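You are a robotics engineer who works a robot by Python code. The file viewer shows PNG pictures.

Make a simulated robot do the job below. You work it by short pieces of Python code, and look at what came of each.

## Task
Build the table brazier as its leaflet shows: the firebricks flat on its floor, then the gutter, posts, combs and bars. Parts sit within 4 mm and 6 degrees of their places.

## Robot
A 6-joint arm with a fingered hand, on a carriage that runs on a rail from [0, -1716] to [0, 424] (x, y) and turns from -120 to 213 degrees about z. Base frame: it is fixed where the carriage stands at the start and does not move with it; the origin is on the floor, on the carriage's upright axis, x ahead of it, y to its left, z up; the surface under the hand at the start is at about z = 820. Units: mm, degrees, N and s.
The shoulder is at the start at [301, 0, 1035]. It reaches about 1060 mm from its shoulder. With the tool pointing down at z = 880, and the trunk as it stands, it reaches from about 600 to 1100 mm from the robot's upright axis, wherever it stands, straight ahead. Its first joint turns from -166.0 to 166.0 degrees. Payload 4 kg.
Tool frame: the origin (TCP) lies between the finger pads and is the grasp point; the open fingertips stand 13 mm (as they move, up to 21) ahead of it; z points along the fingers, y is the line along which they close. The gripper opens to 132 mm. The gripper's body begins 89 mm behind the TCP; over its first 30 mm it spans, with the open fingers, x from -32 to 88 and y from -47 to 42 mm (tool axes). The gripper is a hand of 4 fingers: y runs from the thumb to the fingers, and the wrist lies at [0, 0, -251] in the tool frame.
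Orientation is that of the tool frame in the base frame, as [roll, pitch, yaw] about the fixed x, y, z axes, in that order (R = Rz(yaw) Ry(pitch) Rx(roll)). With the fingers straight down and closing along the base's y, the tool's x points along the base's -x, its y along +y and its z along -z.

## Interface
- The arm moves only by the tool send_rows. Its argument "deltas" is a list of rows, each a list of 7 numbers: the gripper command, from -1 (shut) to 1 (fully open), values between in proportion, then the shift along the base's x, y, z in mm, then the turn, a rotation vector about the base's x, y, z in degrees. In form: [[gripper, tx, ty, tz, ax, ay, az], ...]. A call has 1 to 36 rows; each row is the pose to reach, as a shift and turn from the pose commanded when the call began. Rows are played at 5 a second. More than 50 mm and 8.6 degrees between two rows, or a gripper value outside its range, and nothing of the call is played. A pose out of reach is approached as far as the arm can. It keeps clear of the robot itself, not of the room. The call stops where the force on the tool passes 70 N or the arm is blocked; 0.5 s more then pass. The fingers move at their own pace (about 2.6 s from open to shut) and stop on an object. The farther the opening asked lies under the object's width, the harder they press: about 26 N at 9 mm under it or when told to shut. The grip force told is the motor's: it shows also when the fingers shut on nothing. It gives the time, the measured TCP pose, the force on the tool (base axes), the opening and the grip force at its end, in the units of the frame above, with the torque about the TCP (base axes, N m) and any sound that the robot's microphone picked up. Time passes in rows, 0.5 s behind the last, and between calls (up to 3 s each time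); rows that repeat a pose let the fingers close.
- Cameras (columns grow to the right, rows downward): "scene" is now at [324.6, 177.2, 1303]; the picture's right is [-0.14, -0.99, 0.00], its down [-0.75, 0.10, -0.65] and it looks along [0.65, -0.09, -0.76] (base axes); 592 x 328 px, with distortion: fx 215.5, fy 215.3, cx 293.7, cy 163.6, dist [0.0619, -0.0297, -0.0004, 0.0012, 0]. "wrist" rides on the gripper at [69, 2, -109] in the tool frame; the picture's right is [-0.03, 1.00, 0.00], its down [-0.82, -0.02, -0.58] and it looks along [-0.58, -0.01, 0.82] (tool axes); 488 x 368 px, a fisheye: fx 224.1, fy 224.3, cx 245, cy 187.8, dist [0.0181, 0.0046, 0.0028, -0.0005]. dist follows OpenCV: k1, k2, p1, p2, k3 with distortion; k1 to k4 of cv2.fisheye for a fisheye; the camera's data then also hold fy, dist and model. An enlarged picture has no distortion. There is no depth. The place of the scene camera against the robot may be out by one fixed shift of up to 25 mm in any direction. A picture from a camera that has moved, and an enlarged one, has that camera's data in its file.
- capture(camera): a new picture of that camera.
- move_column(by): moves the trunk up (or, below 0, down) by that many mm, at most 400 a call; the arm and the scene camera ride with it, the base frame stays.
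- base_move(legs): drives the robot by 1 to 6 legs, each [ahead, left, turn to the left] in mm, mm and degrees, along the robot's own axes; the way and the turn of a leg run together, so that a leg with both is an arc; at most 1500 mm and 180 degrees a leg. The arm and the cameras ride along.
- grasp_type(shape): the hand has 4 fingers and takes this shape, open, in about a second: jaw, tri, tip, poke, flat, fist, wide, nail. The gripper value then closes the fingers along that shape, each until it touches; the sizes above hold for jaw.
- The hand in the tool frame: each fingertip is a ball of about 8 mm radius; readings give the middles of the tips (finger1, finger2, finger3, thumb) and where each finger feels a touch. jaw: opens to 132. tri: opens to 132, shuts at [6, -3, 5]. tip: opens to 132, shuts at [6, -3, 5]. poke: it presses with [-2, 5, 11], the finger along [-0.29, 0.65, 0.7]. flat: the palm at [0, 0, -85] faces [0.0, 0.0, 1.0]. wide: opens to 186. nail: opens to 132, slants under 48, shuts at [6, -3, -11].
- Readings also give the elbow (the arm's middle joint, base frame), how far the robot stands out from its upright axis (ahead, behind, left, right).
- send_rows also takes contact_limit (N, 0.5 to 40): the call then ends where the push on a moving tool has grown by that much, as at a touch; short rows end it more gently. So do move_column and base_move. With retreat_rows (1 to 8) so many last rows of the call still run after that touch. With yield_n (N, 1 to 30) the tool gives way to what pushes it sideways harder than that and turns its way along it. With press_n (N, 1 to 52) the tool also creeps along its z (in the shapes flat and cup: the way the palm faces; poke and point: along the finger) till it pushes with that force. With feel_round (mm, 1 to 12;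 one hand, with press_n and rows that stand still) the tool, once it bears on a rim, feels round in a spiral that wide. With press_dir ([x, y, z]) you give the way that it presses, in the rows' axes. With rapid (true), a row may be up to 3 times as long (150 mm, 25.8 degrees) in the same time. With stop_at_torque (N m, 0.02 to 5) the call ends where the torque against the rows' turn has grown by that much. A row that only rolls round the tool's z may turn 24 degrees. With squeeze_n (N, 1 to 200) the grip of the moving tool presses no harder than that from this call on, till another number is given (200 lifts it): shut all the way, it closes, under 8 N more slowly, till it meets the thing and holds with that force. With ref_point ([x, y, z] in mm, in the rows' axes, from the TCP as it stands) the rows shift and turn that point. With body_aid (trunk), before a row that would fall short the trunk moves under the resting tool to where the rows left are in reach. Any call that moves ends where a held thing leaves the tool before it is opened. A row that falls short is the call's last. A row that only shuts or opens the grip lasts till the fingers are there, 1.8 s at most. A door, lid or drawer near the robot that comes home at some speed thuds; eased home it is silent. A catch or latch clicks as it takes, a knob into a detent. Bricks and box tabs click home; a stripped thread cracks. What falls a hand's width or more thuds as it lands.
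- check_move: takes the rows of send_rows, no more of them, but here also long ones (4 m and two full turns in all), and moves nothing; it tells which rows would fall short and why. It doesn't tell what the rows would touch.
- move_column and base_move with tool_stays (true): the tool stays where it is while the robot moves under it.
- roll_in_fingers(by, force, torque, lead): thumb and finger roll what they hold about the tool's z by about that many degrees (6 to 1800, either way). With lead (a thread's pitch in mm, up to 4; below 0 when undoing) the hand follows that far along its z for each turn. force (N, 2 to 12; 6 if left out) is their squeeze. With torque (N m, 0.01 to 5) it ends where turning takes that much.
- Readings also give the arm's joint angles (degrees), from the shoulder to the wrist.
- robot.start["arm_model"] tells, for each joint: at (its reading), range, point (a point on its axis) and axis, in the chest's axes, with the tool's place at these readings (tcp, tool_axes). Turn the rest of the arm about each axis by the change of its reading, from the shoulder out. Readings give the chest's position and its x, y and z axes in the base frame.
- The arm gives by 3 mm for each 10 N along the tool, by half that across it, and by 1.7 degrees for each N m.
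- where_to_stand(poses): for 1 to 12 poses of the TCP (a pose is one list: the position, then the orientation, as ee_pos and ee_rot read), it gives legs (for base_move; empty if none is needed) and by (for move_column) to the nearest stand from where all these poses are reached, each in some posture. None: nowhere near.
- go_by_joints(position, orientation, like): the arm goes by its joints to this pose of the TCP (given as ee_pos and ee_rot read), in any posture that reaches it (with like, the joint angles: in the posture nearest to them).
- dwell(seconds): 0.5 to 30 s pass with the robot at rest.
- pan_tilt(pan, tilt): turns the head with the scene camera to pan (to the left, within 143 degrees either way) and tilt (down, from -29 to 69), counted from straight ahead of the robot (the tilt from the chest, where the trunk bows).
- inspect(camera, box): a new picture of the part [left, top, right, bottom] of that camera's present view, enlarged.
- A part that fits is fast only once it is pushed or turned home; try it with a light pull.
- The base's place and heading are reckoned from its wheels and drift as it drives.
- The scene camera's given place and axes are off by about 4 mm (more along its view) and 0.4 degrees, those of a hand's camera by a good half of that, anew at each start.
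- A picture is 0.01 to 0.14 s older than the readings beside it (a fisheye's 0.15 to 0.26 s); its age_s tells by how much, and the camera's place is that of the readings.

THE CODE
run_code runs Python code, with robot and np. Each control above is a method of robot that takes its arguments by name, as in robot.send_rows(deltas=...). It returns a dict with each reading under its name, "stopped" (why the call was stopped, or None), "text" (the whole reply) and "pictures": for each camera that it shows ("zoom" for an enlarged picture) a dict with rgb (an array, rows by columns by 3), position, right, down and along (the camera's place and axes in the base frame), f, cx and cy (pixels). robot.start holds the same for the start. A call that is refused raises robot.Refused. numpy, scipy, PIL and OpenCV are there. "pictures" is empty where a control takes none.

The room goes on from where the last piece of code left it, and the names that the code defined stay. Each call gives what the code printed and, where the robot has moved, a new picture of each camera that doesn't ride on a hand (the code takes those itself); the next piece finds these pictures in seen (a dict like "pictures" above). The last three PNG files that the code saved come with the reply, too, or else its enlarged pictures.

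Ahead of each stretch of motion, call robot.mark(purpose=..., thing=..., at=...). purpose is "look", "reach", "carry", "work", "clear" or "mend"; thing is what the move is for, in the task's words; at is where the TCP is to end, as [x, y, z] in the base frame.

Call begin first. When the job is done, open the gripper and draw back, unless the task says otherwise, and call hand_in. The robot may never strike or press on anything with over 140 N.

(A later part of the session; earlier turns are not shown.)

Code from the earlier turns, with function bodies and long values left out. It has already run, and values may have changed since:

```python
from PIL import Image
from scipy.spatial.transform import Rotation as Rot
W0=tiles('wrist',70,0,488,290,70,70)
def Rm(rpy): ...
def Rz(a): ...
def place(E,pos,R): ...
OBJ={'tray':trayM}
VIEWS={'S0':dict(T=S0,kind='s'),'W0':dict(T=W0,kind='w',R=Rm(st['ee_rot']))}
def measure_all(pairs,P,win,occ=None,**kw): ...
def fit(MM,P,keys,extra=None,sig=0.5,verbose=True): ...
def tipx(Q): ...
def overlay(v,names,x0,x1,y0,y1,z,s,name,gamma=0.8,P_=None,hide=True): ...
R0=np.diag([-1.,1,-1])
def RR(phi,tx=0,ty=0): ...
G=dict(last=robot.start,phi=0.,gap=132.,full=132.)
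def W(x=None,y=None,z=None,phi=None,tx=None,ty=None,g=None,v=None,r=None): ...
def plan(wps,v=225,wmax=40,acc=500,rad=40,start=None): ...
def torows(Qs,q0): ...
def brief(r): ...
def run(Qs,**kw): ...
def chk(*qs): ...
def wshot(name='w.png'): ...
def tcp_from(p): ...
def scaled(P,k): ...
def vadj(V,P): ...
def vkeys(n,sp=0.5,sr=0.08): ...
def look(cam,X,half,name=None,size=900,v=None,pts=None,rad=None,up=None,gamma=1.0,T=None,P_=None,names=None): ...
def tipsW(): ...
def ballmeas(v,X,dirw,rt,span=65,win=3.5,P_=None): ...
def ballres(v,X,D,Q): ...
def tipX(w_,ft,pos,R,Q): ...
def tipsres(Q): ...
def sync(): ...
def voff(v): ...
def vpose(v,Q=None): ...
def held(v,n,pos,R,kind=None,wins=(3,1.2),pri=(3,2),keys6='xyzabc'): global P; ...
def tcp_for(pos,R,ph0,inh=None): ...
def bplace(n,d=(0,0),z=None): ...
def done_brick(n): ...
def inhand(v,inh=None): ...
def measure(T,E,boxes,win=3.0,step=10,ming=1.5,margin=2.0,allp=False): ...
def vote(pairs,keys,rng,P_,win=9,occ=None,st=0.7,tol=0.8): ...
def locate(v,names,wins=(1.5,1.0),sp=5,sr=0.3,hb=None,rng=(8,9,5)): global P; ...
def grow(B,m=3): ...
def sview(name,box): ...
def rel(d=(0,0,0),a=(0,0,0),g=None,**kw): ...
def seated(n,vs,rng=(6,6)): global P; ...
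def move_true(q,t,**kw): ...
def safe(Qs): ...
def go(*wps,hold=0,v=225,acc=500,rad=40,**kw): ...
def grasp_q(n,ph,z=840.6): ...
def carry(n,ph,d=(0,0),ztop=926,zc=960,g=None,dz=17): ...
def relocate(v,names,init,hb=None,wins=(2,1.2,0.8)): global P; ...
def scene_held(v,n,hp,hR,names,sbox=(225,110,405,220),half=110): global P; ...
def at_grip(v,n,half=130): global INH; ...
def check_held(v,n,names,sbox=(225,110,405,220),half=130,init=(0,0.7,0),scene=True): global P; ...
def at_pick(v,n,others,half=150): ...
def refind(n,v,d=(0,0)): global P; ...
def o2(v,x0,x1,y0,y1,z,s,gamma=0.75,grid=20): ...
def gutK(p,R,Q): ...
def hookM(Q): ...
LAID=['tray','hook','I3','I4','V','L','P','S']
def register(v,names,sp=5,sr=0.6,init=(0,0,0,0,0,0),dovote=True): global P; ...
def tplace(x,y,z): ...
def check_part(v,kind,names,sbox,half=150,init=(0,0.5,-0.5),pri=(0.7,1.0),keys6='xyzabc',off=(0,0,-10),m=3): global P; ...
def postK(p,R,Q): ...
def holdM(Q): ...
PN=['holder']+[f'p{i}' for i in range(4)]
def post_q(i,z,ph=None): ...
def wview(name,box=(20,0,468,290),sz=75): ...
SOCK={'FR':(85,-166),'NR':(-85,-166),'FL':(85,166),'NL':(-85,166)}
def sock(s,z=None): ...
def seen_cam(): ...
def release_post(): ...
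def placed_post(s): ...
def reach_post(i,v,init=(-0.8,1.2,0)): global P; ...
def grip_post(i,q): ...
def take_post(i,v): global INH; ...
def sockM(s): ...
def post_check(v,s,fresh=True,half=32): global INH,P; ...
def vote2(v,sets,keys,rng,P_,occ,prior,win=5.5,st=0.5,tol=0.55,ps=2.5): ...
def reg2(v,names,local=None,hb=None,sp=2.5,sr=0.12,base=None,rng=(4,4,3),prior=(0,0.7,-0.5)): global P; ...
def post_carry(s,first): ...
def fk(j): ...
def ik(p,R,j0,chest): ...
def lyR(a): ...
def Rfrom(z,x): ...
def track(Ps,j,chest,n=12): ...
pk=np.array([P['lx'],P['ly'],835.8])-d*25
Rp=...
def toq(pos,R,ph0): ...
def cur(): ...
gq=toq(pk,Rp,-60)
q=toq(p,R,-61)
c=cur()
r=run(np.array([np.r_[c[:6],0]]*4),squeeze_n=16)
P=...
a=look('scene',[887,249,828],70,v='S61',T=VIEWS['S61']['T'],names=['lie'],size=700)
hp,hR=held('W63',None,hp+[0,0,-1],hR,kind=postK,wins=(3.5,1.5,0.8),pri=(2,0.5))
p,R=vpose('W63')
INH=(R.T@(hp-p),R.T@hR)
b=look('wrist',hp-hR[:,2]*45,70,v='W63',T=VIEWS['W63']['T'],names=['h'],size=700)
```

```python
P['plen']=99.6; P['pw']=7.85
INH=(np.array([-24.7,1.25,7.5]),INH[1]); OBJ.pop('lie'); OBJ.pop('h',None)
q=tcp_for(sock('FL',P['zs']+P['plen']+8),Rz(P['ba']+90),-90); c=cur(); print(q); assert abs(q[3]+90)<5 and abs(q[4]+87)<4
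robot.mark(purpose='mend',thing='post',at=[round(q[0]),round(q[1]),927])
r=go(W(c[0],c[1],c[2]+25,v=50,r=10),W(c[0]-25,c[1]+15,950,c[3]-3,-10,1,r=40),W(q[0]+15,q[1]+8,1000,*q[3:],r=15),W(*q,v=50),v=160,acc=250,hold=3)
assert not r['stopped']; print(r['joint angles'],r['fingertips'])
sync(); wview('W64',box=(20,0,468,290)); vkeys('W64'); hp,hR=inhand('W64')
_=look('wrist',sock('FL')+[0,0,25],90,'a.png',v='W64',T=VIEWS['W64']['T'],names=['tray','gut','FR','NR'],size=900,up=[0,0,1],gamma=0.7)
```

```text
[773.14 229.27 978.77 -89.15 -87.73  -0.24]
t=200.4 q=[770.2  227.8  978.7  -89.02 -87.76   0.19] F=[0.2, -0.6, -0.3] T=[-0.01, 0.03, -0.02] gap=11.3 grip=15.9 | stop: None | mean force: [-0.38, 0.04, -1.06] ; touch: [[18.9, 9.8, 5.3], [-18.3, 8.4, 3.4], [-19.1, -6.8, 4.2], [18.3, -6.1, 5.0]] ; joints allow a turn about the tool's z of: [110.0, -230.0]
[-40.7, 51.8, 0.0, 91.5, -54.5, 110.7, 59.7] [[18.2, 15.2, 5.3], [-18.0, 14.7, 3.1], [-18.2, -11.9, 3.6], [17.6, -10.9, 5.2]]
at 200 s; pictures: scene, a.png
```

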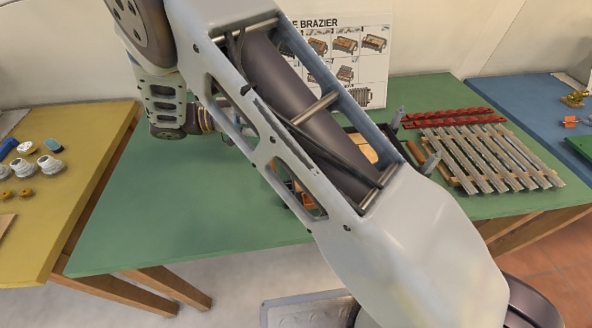

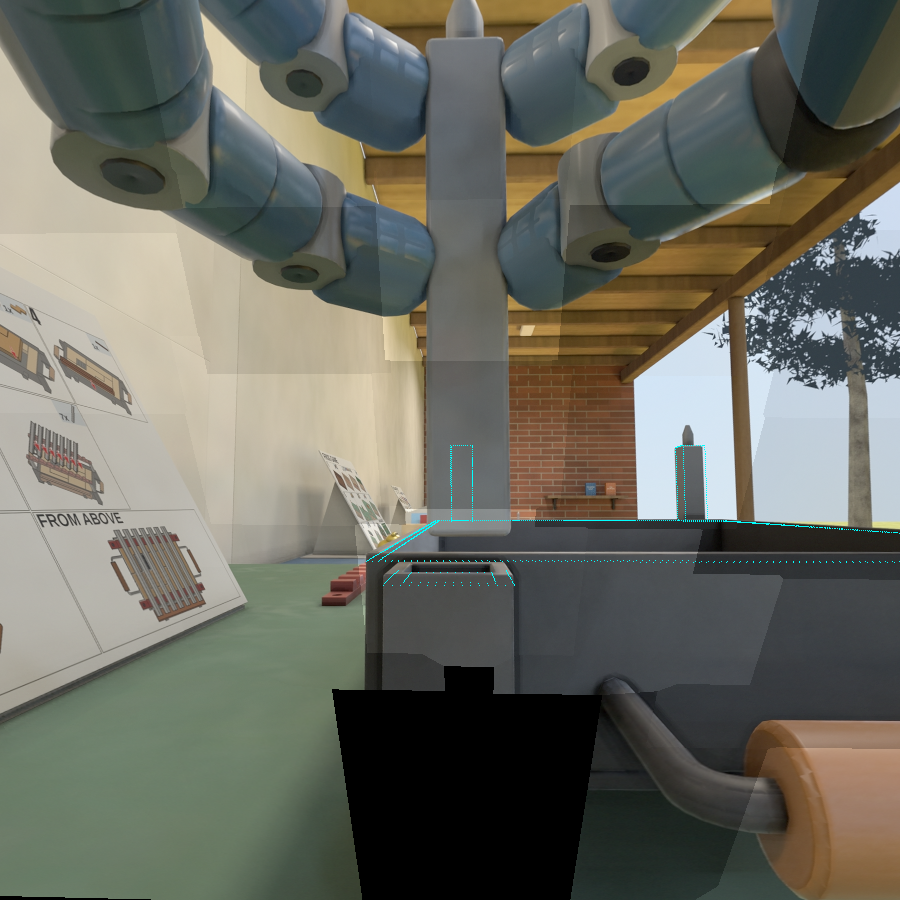

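```python
def legM(Q):
    E=[]; so=Q['so']; ox,oy=Q['ix']+Q['wt'],Q['iy']+Q['wt']
    for cx,cy in SOCK.values():
        for a in(1,-1): E.append([(cx+a*so,cy+np.sign(cy)*so,862),(cx+a*so,cy+np.sign(cy)*so,Q['zs'])])
    for a in(1,-1):
        for b in(1,-1): E.append([(a*ox,b*oy,862),(a*ox,b*oy,Q['zr'])])
    return place(E,[Q['bx'],Q['by'],0],Rz(Q['ba'])),[]
OBJ['leg']=legM
def side_check(v,fresh=True,prior=(0,0,-1)):
    global P,INH
    if fresh: sync(); wview(v,box=(0,0,488,290))
    for a in vkeys(v): P[a]=0.
    hp,hR=inhand(v); X=sock('FL')
    reg2(v,['tray','leg','NR'],None,grow(postK(hp,hR,P)[1],1.0),sp=3,sr=0.3,prior=prior)
    hp,hR=inhand(v); hp,hR=held(v,None,hp,hR,kind=postK,wins=(2,1,0.7),pri=(1,0.4)); p,R=vpose(v)
    ft=hp-hR[:,2]*P['plen']; print('foot - socket',ft-X,'axis',hR[:,2]*57.3,'yaw',np.degrees(np.arctan2(hR[1,0],hR[0,0])),'in hand',R.T@(hp-p))
    a=look('wrist',X+[0,0,3],22,v=v,T=VIEWS[v]['T'],names=['tray','leg','h'],size=650,up=[0,0,1],gamma=0.7)
    b=look('wrist',sock('NL')+[30,0,-10],70,v=v,T=VIEWS[v]['T'],names=['tray','leg','h','gut'],size=650,up=[0,0,1],gamma=0.7)
    Image.fromarray(np.hstack([np.array(a['I']),np.array(b['I'])])).save('a.png'); return ft,hp,hR
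ft,hp,hR=side_check('W64')
```

```text
vote [ 0.   1.  -1.5] 2635 next 2484 [ 0.  -1.5 -2. ]
W64_x=-0.27(0.26) W64_y=2.31(0.82) W64_z=-2.20(0.10) W64_a=-0.19(0.02) W64_b=-0.08(0.03) W64_c=0.06(0.06)
W64/tray:262,0.12 W64/leg:7,0.19 W64/NR:19,0.21
hx=-0.12(0.19) hy=-0.98(0.58) hz=0.40(0.36) ha=0.07(0.39) hb=-0.23(0.18) hc=0.00(0.40)
W64/h:32,0.10
foot - socket [-3.67  1.69  6.23] axis [ 0.21  0.11 57.31] yaw 89.89158248805236 in hand [-25.13   1.12   8.46]
at 200 s; pictures: a.png
```

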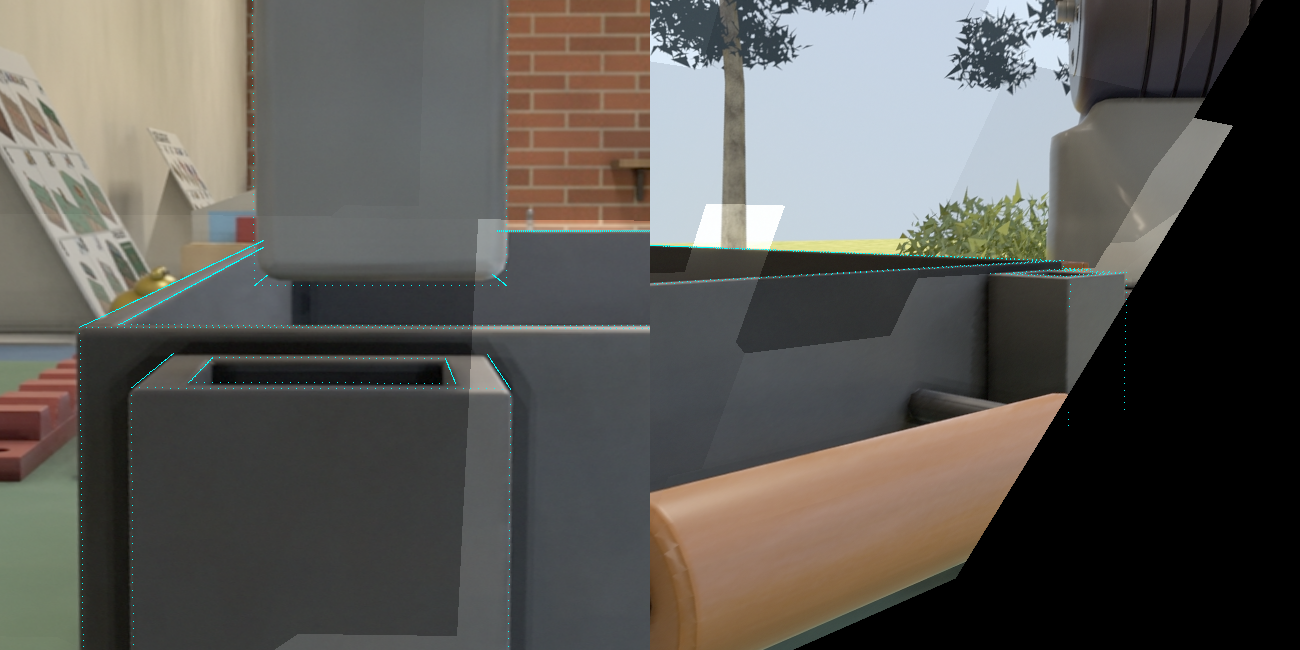

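```python
r=go(rel((3.7,-1.3,-3.5)),v=20,hold=3)
ft,hp,hR=side_check('W65',prior=(0,2,-2))
```

```text
t=201.5 q=[773.7  226.4  974.2  -89.07 -87.67   0.34] F=[0.4, 0.6, -0.5] T=[0.02, -0.01, 0.02] gap=11.3 grip=16.3 | stop: None | mean force: [0.08, -0.09, -0.77] ; touch: [[19.1, 9.3, 4.7], [-18.4, 9.6, 4.5], [-19.0, -6.5, 4.4], [18.5, -6.5, 4.9]] ; joints allow a turn about the tool's z of: [110.0, -230.0]
vote [ 0.   2.5 -3. ] 2374 next 2154 [-1.   0.5 -3. ]
W65_x=0.10(0.27) W65_y=2.85(0.99) W65_z=-3.53(0.09) W65_a=-0.22(0.02) W65_b=-0.11(0.03) W65_c=-0.01(0.07)
W65/tray:255,0.11 W65/leg:7,0.16 W65/NR:22,0.20
hx=-0.21(0.17) hy=-0.15(0.50) hz=-0.64(0.27) ha=0.00(0.39) hb=-0.28(0.16) hc=0.00(0.40)
W65/h:37,0.07
foot - socket [-0.15  0.45  1.19] axis [ 0.19  0.09 57.31] yaw 89.82708311044 in hand [-24.07   1.05   7.67]
at 202 s; pictures: scene, a.png
```

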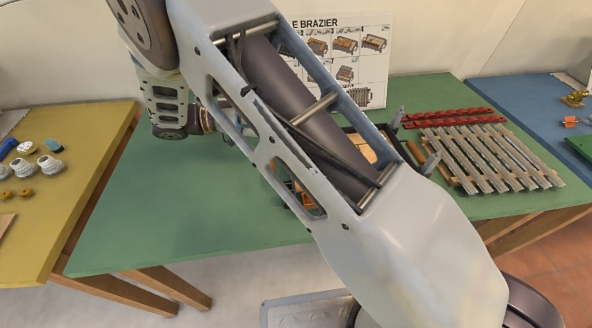

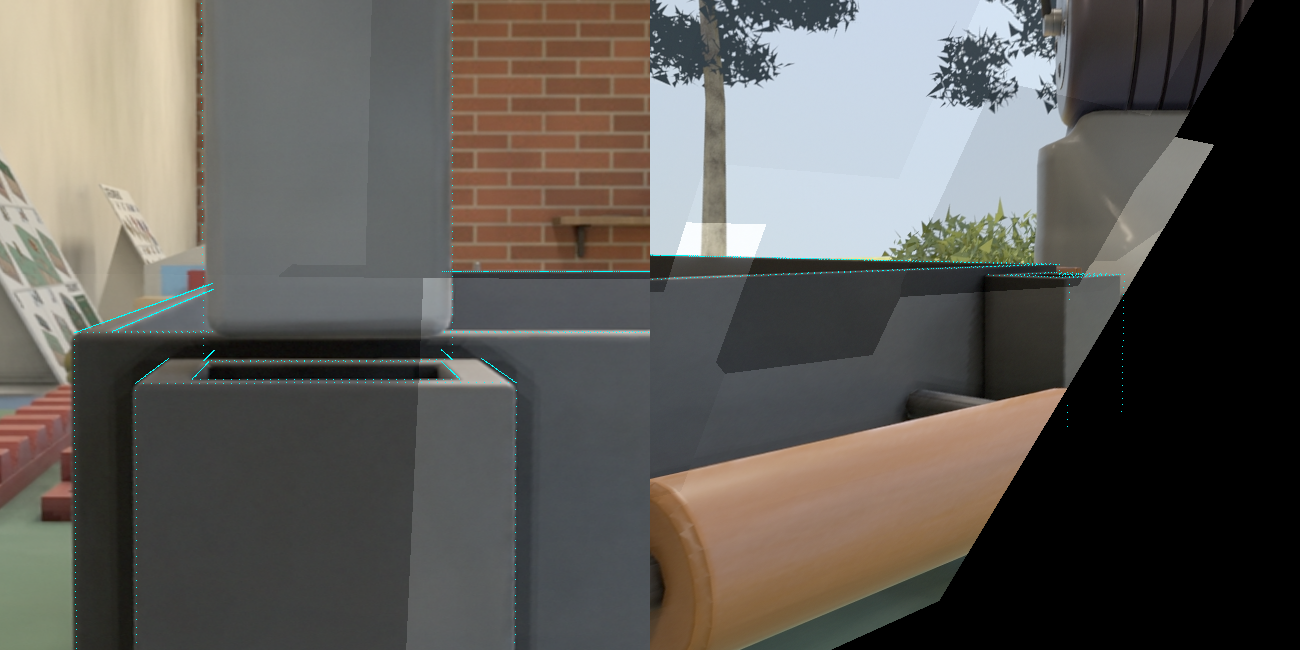

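```python
z0=cur()[2]; ztop0=hp[2]+1.3
r=go(rel((0.1,0,-11)),v=20,contact_limit=3,hold=1); print(z0-cur()[2])
```

```text
t=202.6 q=[773.8  227.9  962.8  -88.93 -87.58   0.19] F=[0.3, -0.6, -0.4] T=[0.03, -0.01, 0.0] gap=12.3 grip=15.6 | stop: None | touch: [[18.8, 9.7, 5.0], [-18.3, 8.9, 3.5], [-19.4, -6.3, 3.9], [18.2, -5.1, 3.9]] ; joints allow a turn about the tool's z of: [110.0, -230.0]
12.920578473000091
at 203 s; pictures: scene
```

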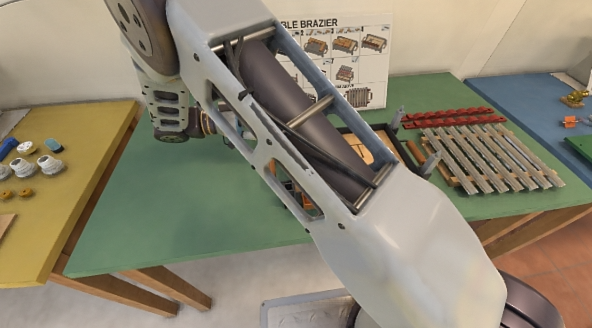

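```python
r=go(rel((0,0,-38)),v=40,contact_limit=5); print('post top',ztop0-(z0-cur()[2]))
wshot('a.png')
```

```text
t=204.4 q=[774.8  227.2  928.   -88.74 -87.68  -0.12] F=[0.1, 0.0, 3.5] T=[0.0, 0.03, 0.01] gap=12.4 grip=15.9 | stop: None | touch: [[18.6, 10.1, 5.3], [-18.1, 8.5, 3.2], [-18.7, -6.9, 3.6], [17.8, -6.2, 4.2]] ; joints allow a turn about the tool's z of: [110.0, -230.0]
post top 949.92699862659
at 204 s; pictures: scene, a.png
```

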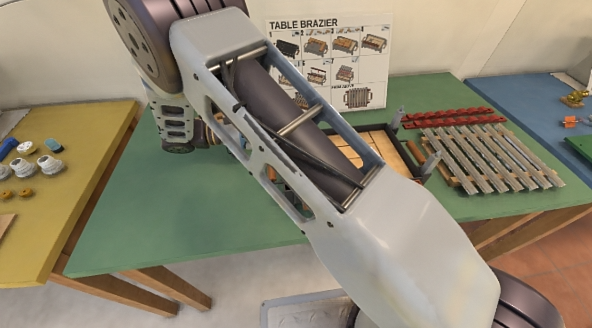

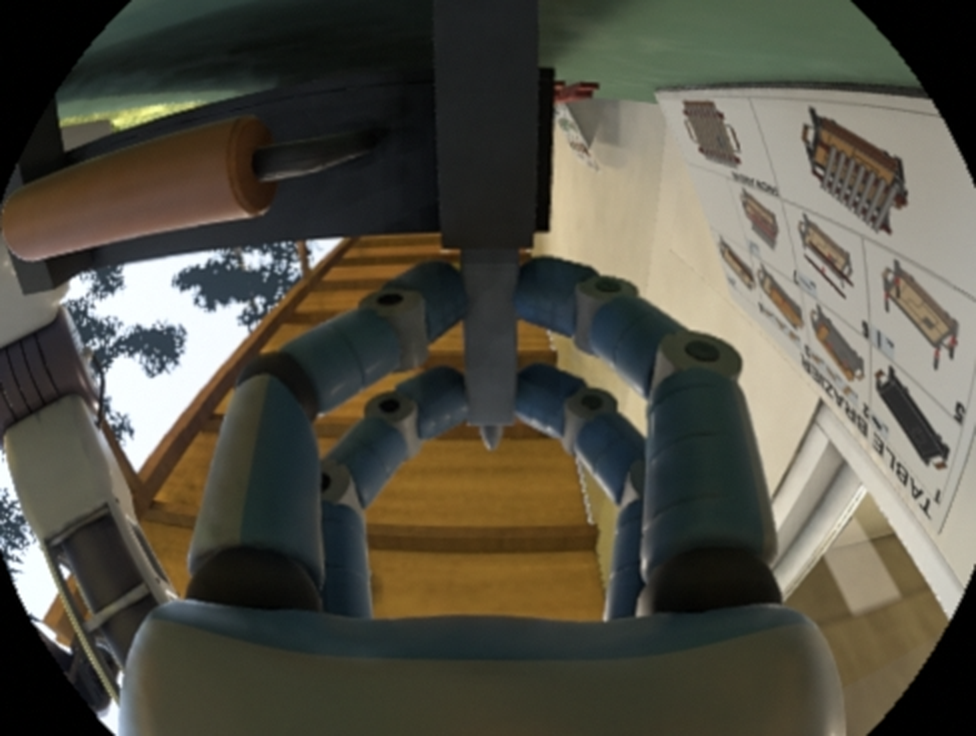

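```python
robot.mark(purpose='clear',thing='post',at=[790,300,1015])
c=cur(); c[2]+=0.5; r=run(np.array([np.r_[c[:6],42]]*2)); placed_post('FL'); OBJ.pop('leg')
gq=post_q(0,919.5,-76.5); robot.mark(purpose='reach',thing='post',at=[round(a) for a in gq[:3]]); c=cur()
r=go(W(c[0],c[1]+24,c[2]+14,v=90,r=12),W(795,300,1010,-85,-52,0,r=50),W(gq[0]-30,gq[1]-15,992,-77,0,0,g=40,r=25),W(gq[0],gq[1],972,*gq[3:],r=10),W(gq[0],gq[1],955,*gq[3:],v=80),hold=3)
sync(); wview('W66',box=(60,0,430,290)); relocate('W66',PN,(-0.7,1,-0.5),wins=(4,2,1)); p,R=vpose('W66'); q=toq(p,R,-76); print(q,gq,r['fingertips'])
_=look('wrist',[P['p0x'],P['p0y'],905],80,'a.png',v='W66',T=VIEWS['W66']['T'],names=PN,size=600)
```

```text
t=206.1 q=[774.8  227.2  928.   -88.93 -87.58   0.19] F=[-0.1, 0.4, 0.6] T=[0.04, -0.01, 0.02] gap=43.1 grip=0.1 | stop: None | joints allow a turn about the tool's z of: [110.0, -230.0]
t=209.9 q=[949.1  450.3  951.4  -76.6   -0.07  -0.12] F=[0.3, -0.3, -0.2] T=[0.0, 0.0, 0.03] gap=40.8 grip=0.1 | stop: None | mean force: [-0.19, -0.05, -0.29] ; joints allow a turn about the tool's z of: [150.0, -180.0]
W66_x=1.46(0.47) W66_y=0.09(0.55) W66_z=-0.59(0.63) W66_a=0.05(0.15) W66_b=-0.21(0.14) W66_c=-0.10(0.07)
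W66/holder:62,0.10 W66/p0:21,0.16
[949.42 449.7  951.91 -76.62   0.11  -0.52] [949.61 445.86 919.5  -76.5    0.     0.  ] [[17.8, 28.3, 5.5], [-17.7, 27.9, 5.2], [-18.2, -29.0, 5.6], [17.8, -28.6, 4.2]]
at 210 s; pictures: scene, a.png
```

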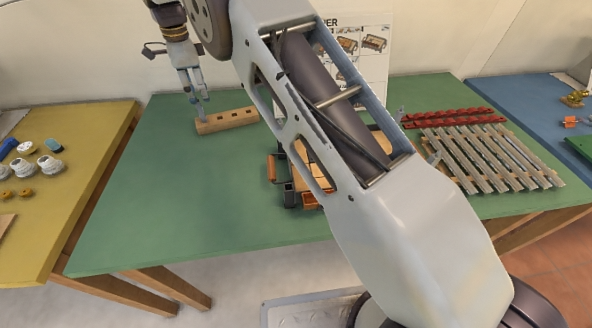

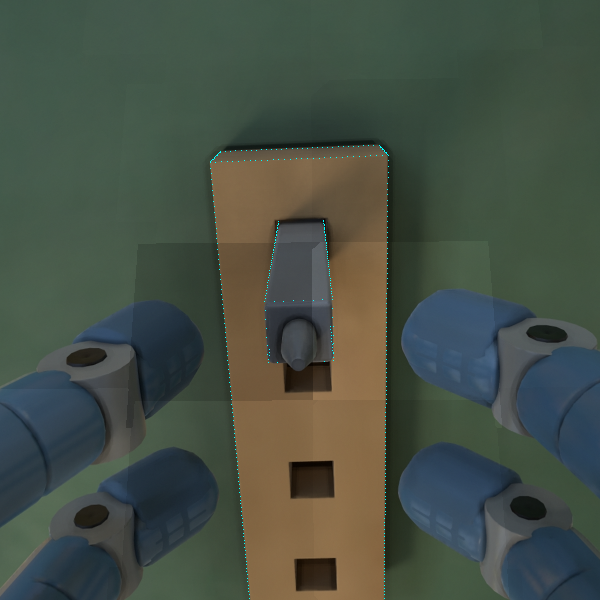

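```python
gq=np.r_[np.array([P['p0x'],P['p0y'],914.])-RR(-76.5)@[18,0.8,0],-76.5,0,0]
r=go(move_true(q,np.r_[gq[:2],942,gq[3:]],r=5),move_true(q,gq,g=32),v=70,hold=3)
sync(); wview('W67',box=(60,0,430,290)); relocate('W67',PN,(1,0.3,-0.5),wins=(3,1.5,1)); p,R=vpose('W67'); q=toq(p,R,-76); ih=R.T@(np.array([P['p0x'],P['p0y'],P['pz']])-p); print(q,'post in hand',ih,r['fingertips'])
_=look('wrist',[P['p0x'],P['p0y'],905],60,'a.png',v='W67',T=VIEWS['W67']['T'],names=PN,size=600)
```

```text
t=211.4 q=[949.1  444.   913.8  -76.5   -0.05   0.19] F=[0.0, 0.4, -1.1] T=[-0.01, 0.0, 0.0] gap=30.9 grip=0.0 | stop: None | mean force: [0.11, 0.15, -0.18] ; joints allow a turn about the tool's z of: [150.0, -180.0]
W67_x=-0.31(0.41) W67_y=0.13(0.61) W67_z=-0.29(0.82) W67_a=0.04(0.20) W67_b=-0.09(0.16) W67_c=-0.10(0.07)
W67/holder:41,0.15 W67/p0:19,0.18
[948.95 443.28 914.07 -76.63   0.02   0.  ] post in hand [ 20.37   0.7  -11.81] [[17.8, 23.5, 4.9], [-18.1, 23.8, 5.0], [-18.2, -23.5, 5.5], [18.0, -24.1, 5.9]]
at 211 s; pictures: scene, a.png
```

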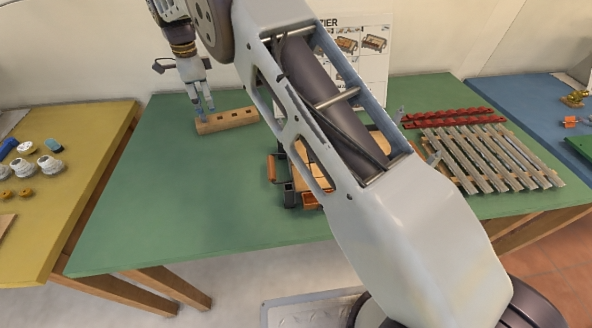

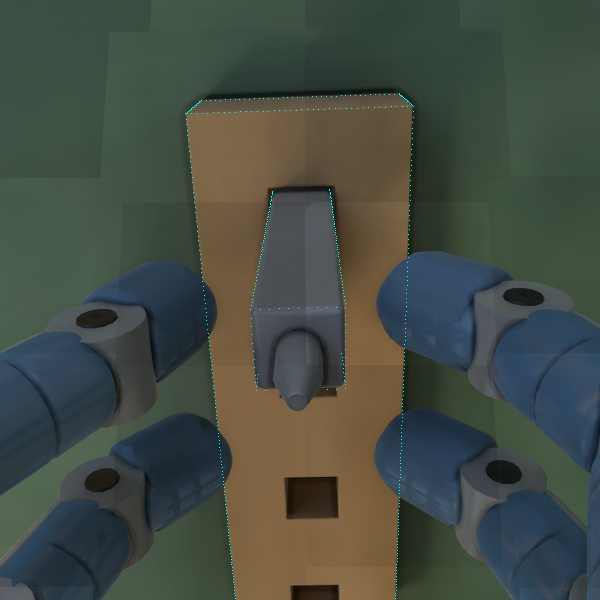

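```python
c=cur(); c[:3]+=RR(-76.5)@[2.1,0,0]
r=run(np.array([np.r_[c[:6],29]]+[np.r_[c[:6],0]]*4),squeeze_n=14); print(r['fingertips'])
assert r['grip_force']>8 and 4<r['finger_gap']<16
first=take_post(0,'W68')
_=look('wrist',[P['p0x'],P['p0y'],905],60,'a.png',v='W68',T=VIEWS['W68']['T'],names=PN+['h'],size=600)
```

```text
t=213.5 q=[949.   444.5  915.8  -76.5   -0.05   0.19] F=[-0.6, -0.3, 1.2] T=[-0.01, 0.02, -0.04] gap=8.5 grip=13.8 | stop: None | mean force: [-0.11, 0.39, 0.29] ; touch: [[18.3, 8.5, 4.3], -, -, [17.8, -7.4, 3.7]] ; joints allow a turn about the tool's z of: [150.0, -180.0]
[[18.2, 13.9, 5.0], [-18.2, 4.8, 3.8], [-18.6, -4.5, 3.5], [18.1, -11.8, 3.5]]
W68_x=-1.27(0.91) W68_y=-0.23(0.64) W68_z=-1.36(0.85) W68_a=0.08(0.21) W68_b=0.05(0.28) W68_c=-0.07(0.09)
W68/holder:34,0.14
hx=0.10(0.18) hy=-0.29(0.31) ha=-0.29(0.28) hb=0.36(0.19)
W68/h:33,0.06
[ 18.86   1.17 -11.2 ]
at 213 s; pictures: scene, a.png
```

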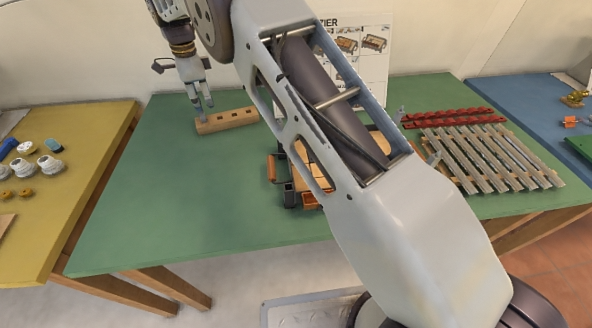

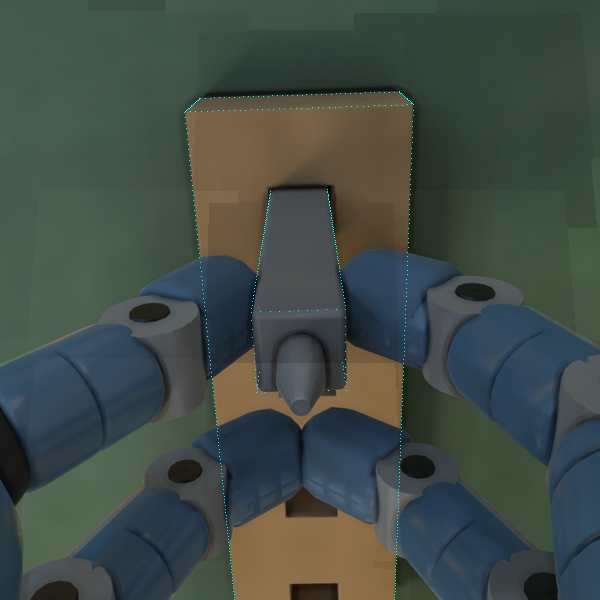

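```python
q=tcp_for(sock('NL',P['zs']+P['plen']+6),Rz(P['ba']),-90); c=cur(); print(q); assert abs(q[3]+90)<5
robot.mark(purpose='carry',thing='post',at=[604,202,941])
r=go(W(c[0],c[1],c[2]+42,v=60,r=10),W(640,300,960,*q[3:],r=40),W(q[0]+2,q[1]+35,q[2]+10,r=20),W(q[0],q[1]+2,q[2]+6,r=5,v=70),W(*q,v=40),v=140,acc=200,hold=3)
assert not r['stopped']; print(r['fingertips'])
ft,hp,hR=post_check('W69','NL')
```

```text
[603.55 202.14 989.84 -90.21   0.26  -0.36]
t=218.8 q=[601.4 200.3 988.2 -90.    0.4  -0.2] F=[0.2, -0.4, -0.2] T=[0.01, -0.03, -0.03] gap=7.2 grip=13.3 | stop: None | mean force: [-0.21, 0.14, -1.19] ; touch: [[18.2, 9.5, 5.1], -, -, [17.8, -7.1, 3.9]] ; joints allow a turn about the tool's z of: [150.0, -190.0]
[[18.2, 13.9, 5.0], [-18.2, 4.8, 3.8], [-18.6, -4.5, 3.5], [18.4, -12.4, 5.4]]
vote [ 0.5  1.  -0.5] 1769 next 1547 [ 1.5  0.5 -2.5]
W69_x=1.26(0.46) W69_y=1.33(0.35) W69_z=-0.40(0.40) W69_a=-0.08(0.10) W69_b=0.10(0.10) W69_c=-0.07(0.04)
W69/tray:128,0.15 W69/gut:53,0.59
  local shift [-0.37  0.25] 43
SW69_x=-0.40(0.31) SW69_y=0.62(0.28) SW69_z=-1.06(0.46) SW69_a=-0.08(0.03) SW69_b=-0.09(0.03) SW69_c=0.02(0.03)
SW69/tray:79,0.23 SW69/gut:67,0.18
  local shift [ 0.2  -0.04] 37
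hx=0.13(0.18) hy=-0.13(0.18) hz=0.29(0.57) ha=0.57(0.16) hb=-0.45(0.18) hc=-1.66(0.71)
W69/h:35,0.07 SW69/h:53,0.38
foot - socket [-1.05  0.52  4.62] tilt/yaw [ 0.62 -0.33 -0.66] in hand [ 18.55   1.29 -11.09]
at 219 s; pictures: scene, a.png
```

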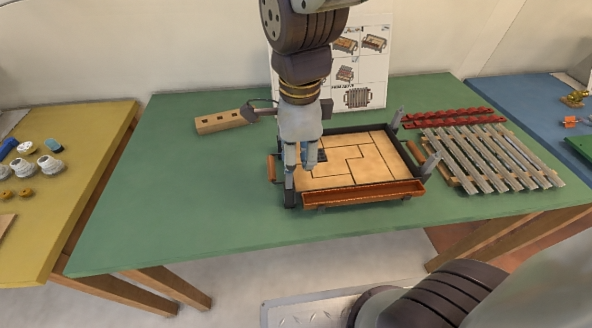

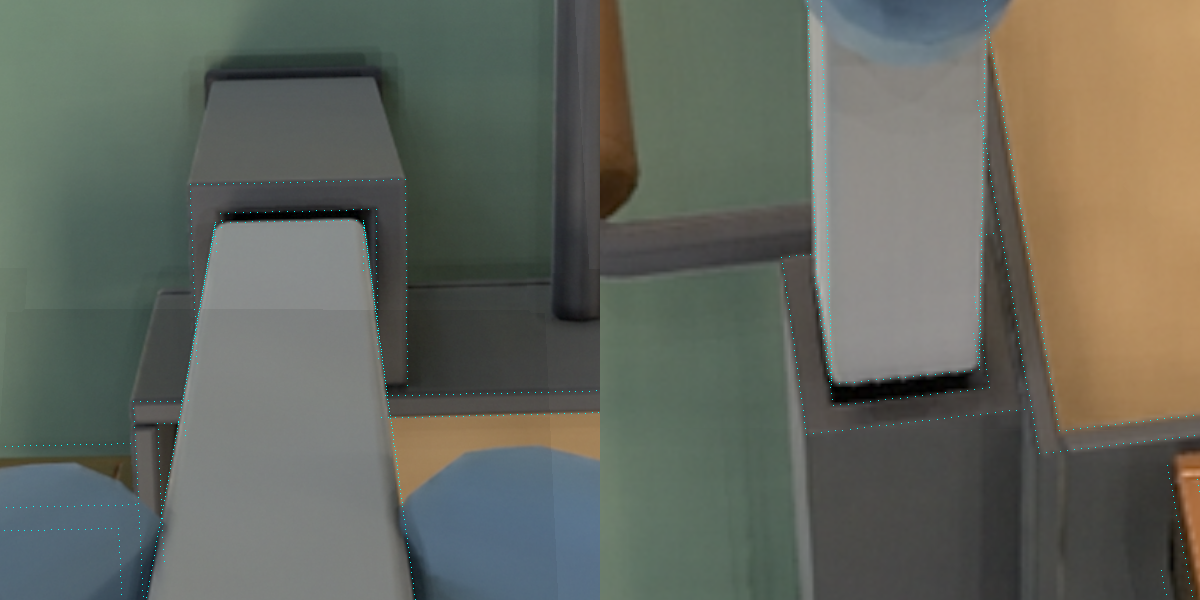

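```python
z0=cur()[2]; ztop0=hp[2]
r=go(rel((1.05,-0.4,-2),r=1),rel((1.05,-0.4,-14)),v=20,contact_limit=3,hold=1); print(z0-cur()[2])
if not r['stopped']:
    r=go(rel((0,0,-40)),v=40,contact_limit=5); print('post top',ztop0-(z0-cur()[2]))
```

```text
t=220.0 q=[603.  200.3 974.4 -90.    0.4  -0.1] F=[-0.1, 0.3, -0.9] T=[-0.01, 0.0, -0.01] gap=7.2 grip=13.9 | stop: None | touch: [[18.0, 8.9, 4.7], -, -, [17.9, -7.1, 5.0]] ; joints allow a turn about the tool's z of: [150.0, -190.0]
14.478270004000024
t=222.3 q=[603.8 201.6 941.  -90.1   0.5  -0.2] F=[-1.2, 0.7, 1.8] T=[0.01, -0.01, 0.01] gap=7.6 grip=14.7 | stop: stopped in row 6: the force on the tool changed by as much as was asked; the commanded pose now lies on the row's line, as far along as the tool got | touch: [[17.6, 9.6, 4.6], -, -, [17.7, -5.9, 4.2]] ; joints allow a turn about the tool's z of: [150.0, -190.0] ; stopped in row 6: the force on the tool changed by as much as was asked; the commanded pose now lies on the row's line, as far along as the tool got
post top 951.8783867577486
at 222 s; pictures: scene
```

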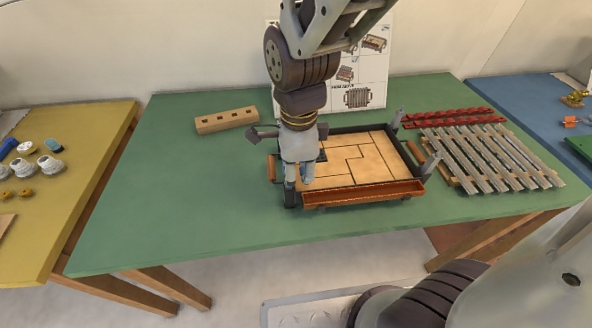

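```python
a=o2('W0',800,930,-580,-180,827,3.4,grid=20); b=o2('S41',800,930,-580,-180,827,3.4,grid=20)
Image.fromarray(np.vstack([a,b])).save('a.png')
a=look('wrist',[870,-250,830],60,v='W41',T=VIEWS['W41']['T'],size=700,up=[0,0,1]); b=look('scene',[830,-250,835],70,v='S41',T=VIEWS['S41']['T'],size=700,up=[0,0,1])
c_=look('scene',[570,-260,845],60,v='S41',T=VIEWS['S41']['T'],size=700,up=[0,0,1]); d_=look('wrist',[590,-260,845],60,v='W0',T=W0,size=700,up=[1,0,0])
Image.fromarray(np.vstack([np.hstack([np.array(a['I']),np.array(b['I'])]),np.hstack([np.array(c_['I']),np.array(d_['I'])])])).save('b.png')
```

```text
at 222 s; pictures: a.png, b.png
```

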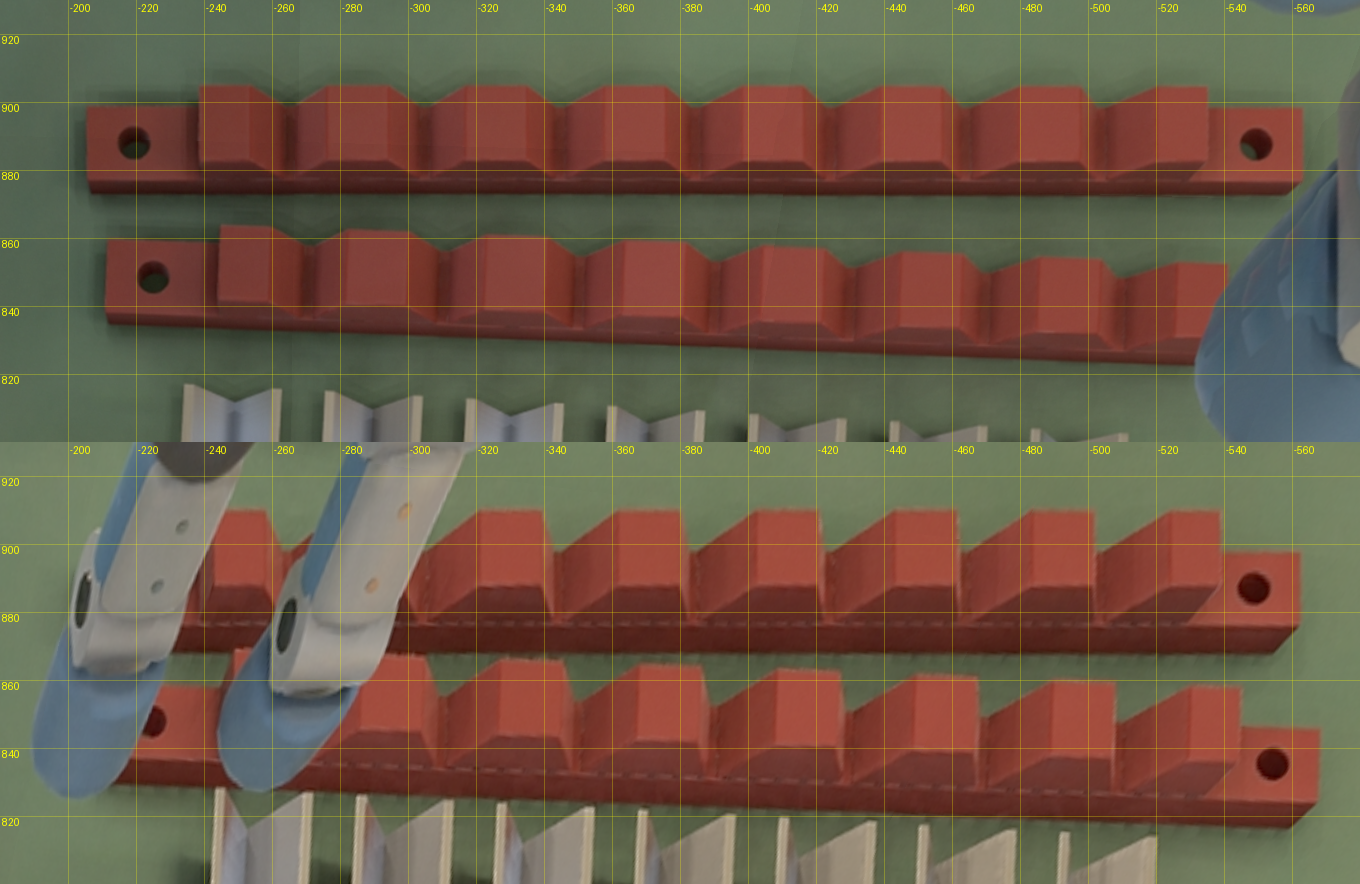

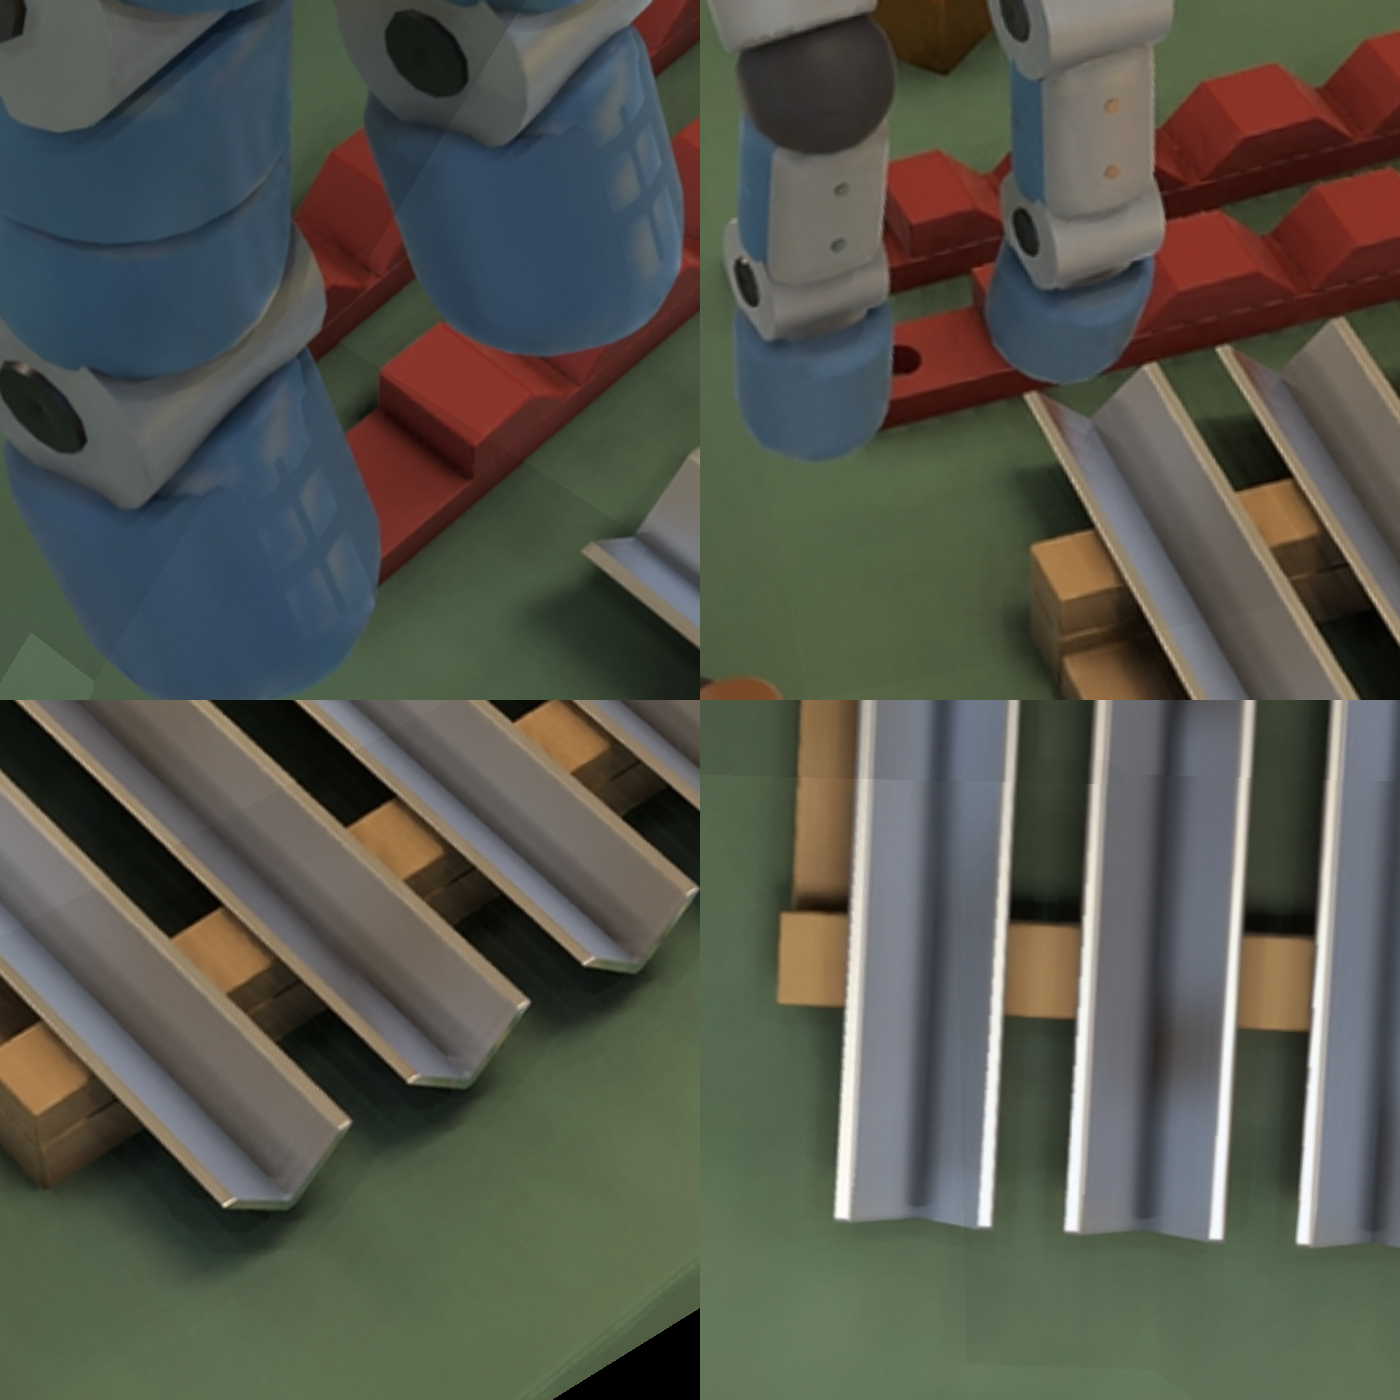

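```python
release_post(); placed_post('NL')
robot.mark(purpose='reach',thing='comb',at=[918,-384,836])
c=cur(); r=go(W(c[0],c[1],1005,v=120,r=20,g=40),W(690,170,1030,-90,0,0,g=60))
r=robot.base_move(legs=[[0,-240,0.4]]); G['last']=r; brief(r); print(r['robot x, y, heading'],r['chest position'])
T=sview('S70',(120,100,500,235)); reg2('S70',['tray','gut'],sp=2,sr=0.15,rng=(3,3,2))
for s in SOCK:
    for win in(2.5,1.2): M=measure_all([('S70',s)],P,win,occ=['tray']+list(SOCK),step=5,margin=1.5); P=fit(M,P,[s+'z'],verbose=win<2)
a=look('scene',[690,55,900],230,'a.png',v='S70',T=T,names=['tray','gut']+list(SOCK),size=1100,up=[0,0,1])
```

```text
t=223.8 q=[603.7 201.5 940.7 -90.    0.5  -0.2] F=[0.2, 0.6, -0.4] T=[-0.01, 0.0, -0.04] gap=37.3 grip=0.1 | stop: None | mean force: [-0.1, 0.01, 0.82] ; joints allow a turn about the tool's z of: [150.0, -190.0]
t=225.7 q=[ 688.5  171.8 1030.2  -90.2   -0.1    0.1] F=[0.8, -0.7, 1.3] T=[0.0, 0.0, -0.01] gap=59.8 grip=0.1 | stop: None | joints allow a turn about the tool's z of: [160.0, -180.0]
t=227.6 q=[ 688.4  -52.6 1030.6  -89.8   -0.1   -0. ] F=[-0.7, 0.1, -0.1] T=[0.0, 0.03, 0.04] gap=59.9 grip=0.1 | stop: None | 
[-2.8, -143.1, -0.2] [301.6, -145.7, 1035.9]
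vote [0. 0. 0.] 4179 next 3520 [0.  2.5 0. ]
S70_x=0.30(0.19) S70_y=0.65(0.57) S70_z=-0.44(0.30) S70_a=-0.06(0.05) S70_b=-0.01(0.03) S70_c=-0.01(0.03)
S70/tray:339,0.07 S70/gut:199,0.15
FRz=949.61(0.43)
S70/FR:27,0.36
NRz=952.52(0.44)
S70/NR:41,0.36
FLz=949.98(0.30)
S70/FL:38,0.26
NLz=950.90(0.44)
S70/NL:38,0.22
at 228 s; pictures: scene, a.png
```

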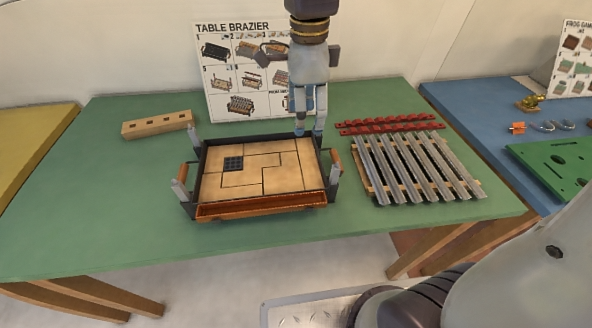

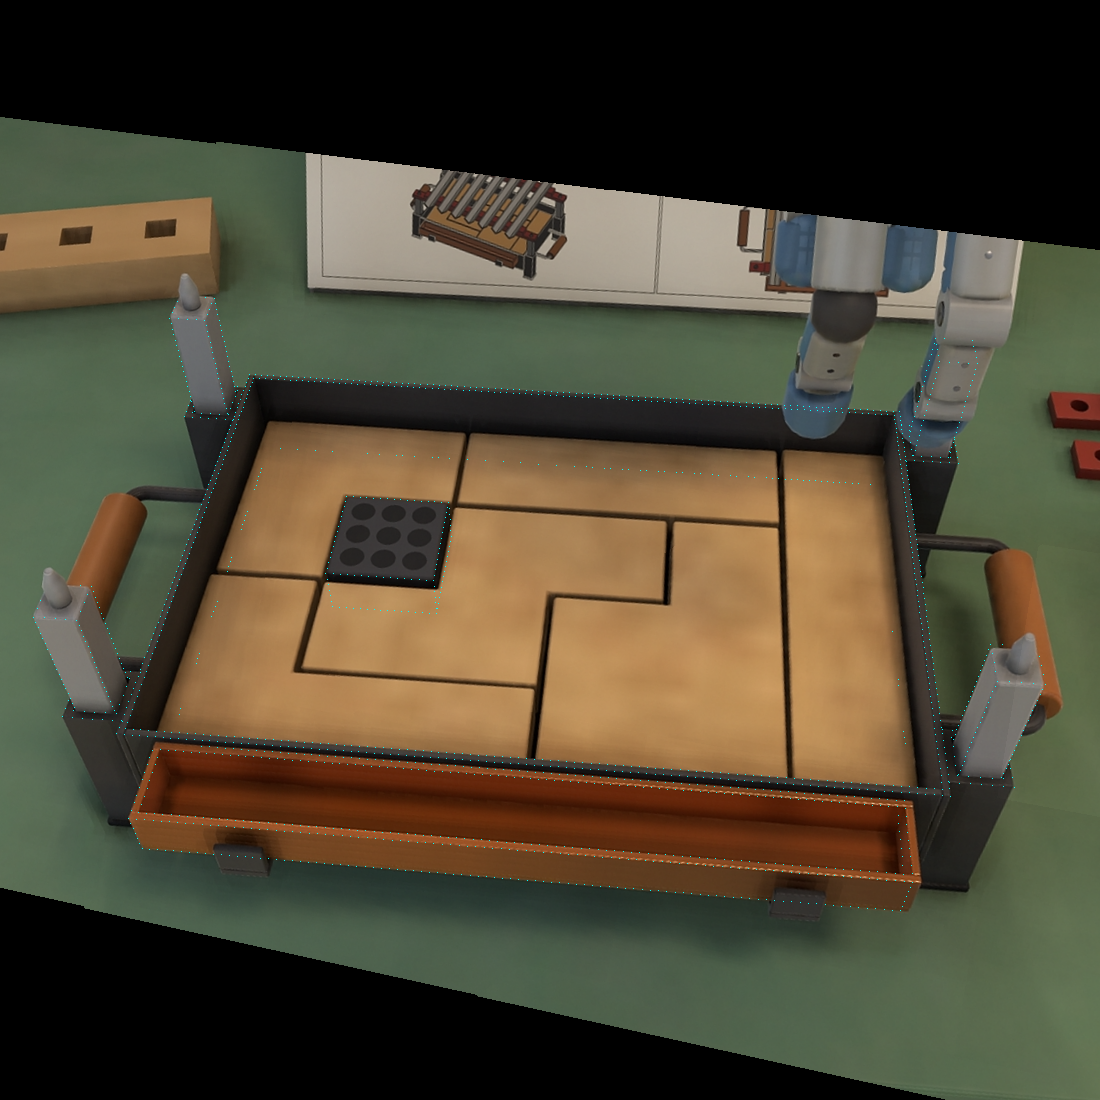

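```python
import inspect as _i
print(cur(), G)
print(list(VIEWS.keys())[-12:])
print(list(OBJ.keys()), LAID)
p=robot.capture(camera='scene'); w=robot.capture(camera='wrist')
from PIL import Image
Image.fromarray(p['pictures']['scene']['rgb']).resize((1184,656),Image.LANCZOS).save('s.png')
Image.fromarray(w['pictures']['wrist']['rgb']).resize((976,736),Image.LANCZOS).save('w.png')
```

```text
[ 688.4  -52.6 1030.6  -89.8   -0.1   -0.    60. ] {'last': {'stopped': None, 'text': 'time: 227.6\nee_pos: [688.4, -52.6, 1030.6]\nee_rot: [-180.0, 0.1, 90.2]\nwrist_force: [-0.7, 0.1, -0.1]\nwrist_torque: [0.0, 0.03, 0.04]\nfinger_gap: 59.9\ngrip_force: 0.1\nshape: jaw\nfingertips: [[18.2, 37.7, 5.0], [-18.3, 37.7, 5.5], [-18.0, -38.0, 4.7], [18.3, -37.9, 4.6]]\njoint angles: [-13.5, 3.1, 0.0, 120.4, -0.1, 56.6, 13.3]\nelbow: [358.9, -130.0, 1456.2]\ntrunk travel left (down, up): [-350.0, 278.0]\nrobot x, y, heading: [-2.8, -143.1, -0.2]\nstands out: [757.0, 300.0, 799.0, 1801.0]\nchest position: [301.6, -145.7, 1035.9]\nchest axes: [[1.0, -0.0025, 0.0], [0.0025, 1.0, 0.0], [0.0, 0.0, 1.0]]\nhead pan, tilt: [-7.8, 49.4]', 'time': 227.6, 'ee_pos': [688.4, -52.6, 1030.6], 'ee_rot': [-180.0, 0.1, 90.2], 'wrist_force': [-0.7, 0.1, -0.1], 'wrist_torque': [0.0, 0.03, 0.04], 'finger_gap': 59.9, 'grip_force': 0.1, 'shape': 'jaw', 'fingertips': [[18.2, 37.7, 5.0], [-18.3, 37.7, 5.5], [-18.0, -38.0, 4.7], [18.3, -37.9, 4.6]], 'joint angles': [-13.5, 3.1, 0.0, 120.4, -0.1, 56.6, 13.3], 'elbow': [358.9, -130.0, 1456.2], 'trunk travel left (down, up)': [-350.0, 278.0], 'robot x, y, heading': [-2.8, -143.1, -0.2], 'stands out': [757.0, 300.0, 799.0, 1801.0], 'chest position': [301.6, -145.7, 1035.9], 'chest axes': [[1.0, -0.0025, 0.0], [0.0025, 1.0, 0.0], [0.0, 0.0, 1.0]], 'head pan, tilt': [-7.8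, 49.4], 'pictures': {}}, 'phi': np.float64(-90.0), 'gap': np.float64(60.0), 'full': 132.0}
['S61', 'W61', 'W62', 'W63', 'W64', 'W65', 'W66', 'W67', 'W68', 'W69', 'SW69', 'S70']
['tray', 'I3', 'I4', 'V', 'L', 'P', 'S', 'hook', 'gut', 'holder', 'FR', 'NR', 'FL', 'NL'] ['tray', 'hook', 'I3', 'I4', 'V', 'L', 'P', 'S']
at 228 s; pictures: s.png, w.png
```

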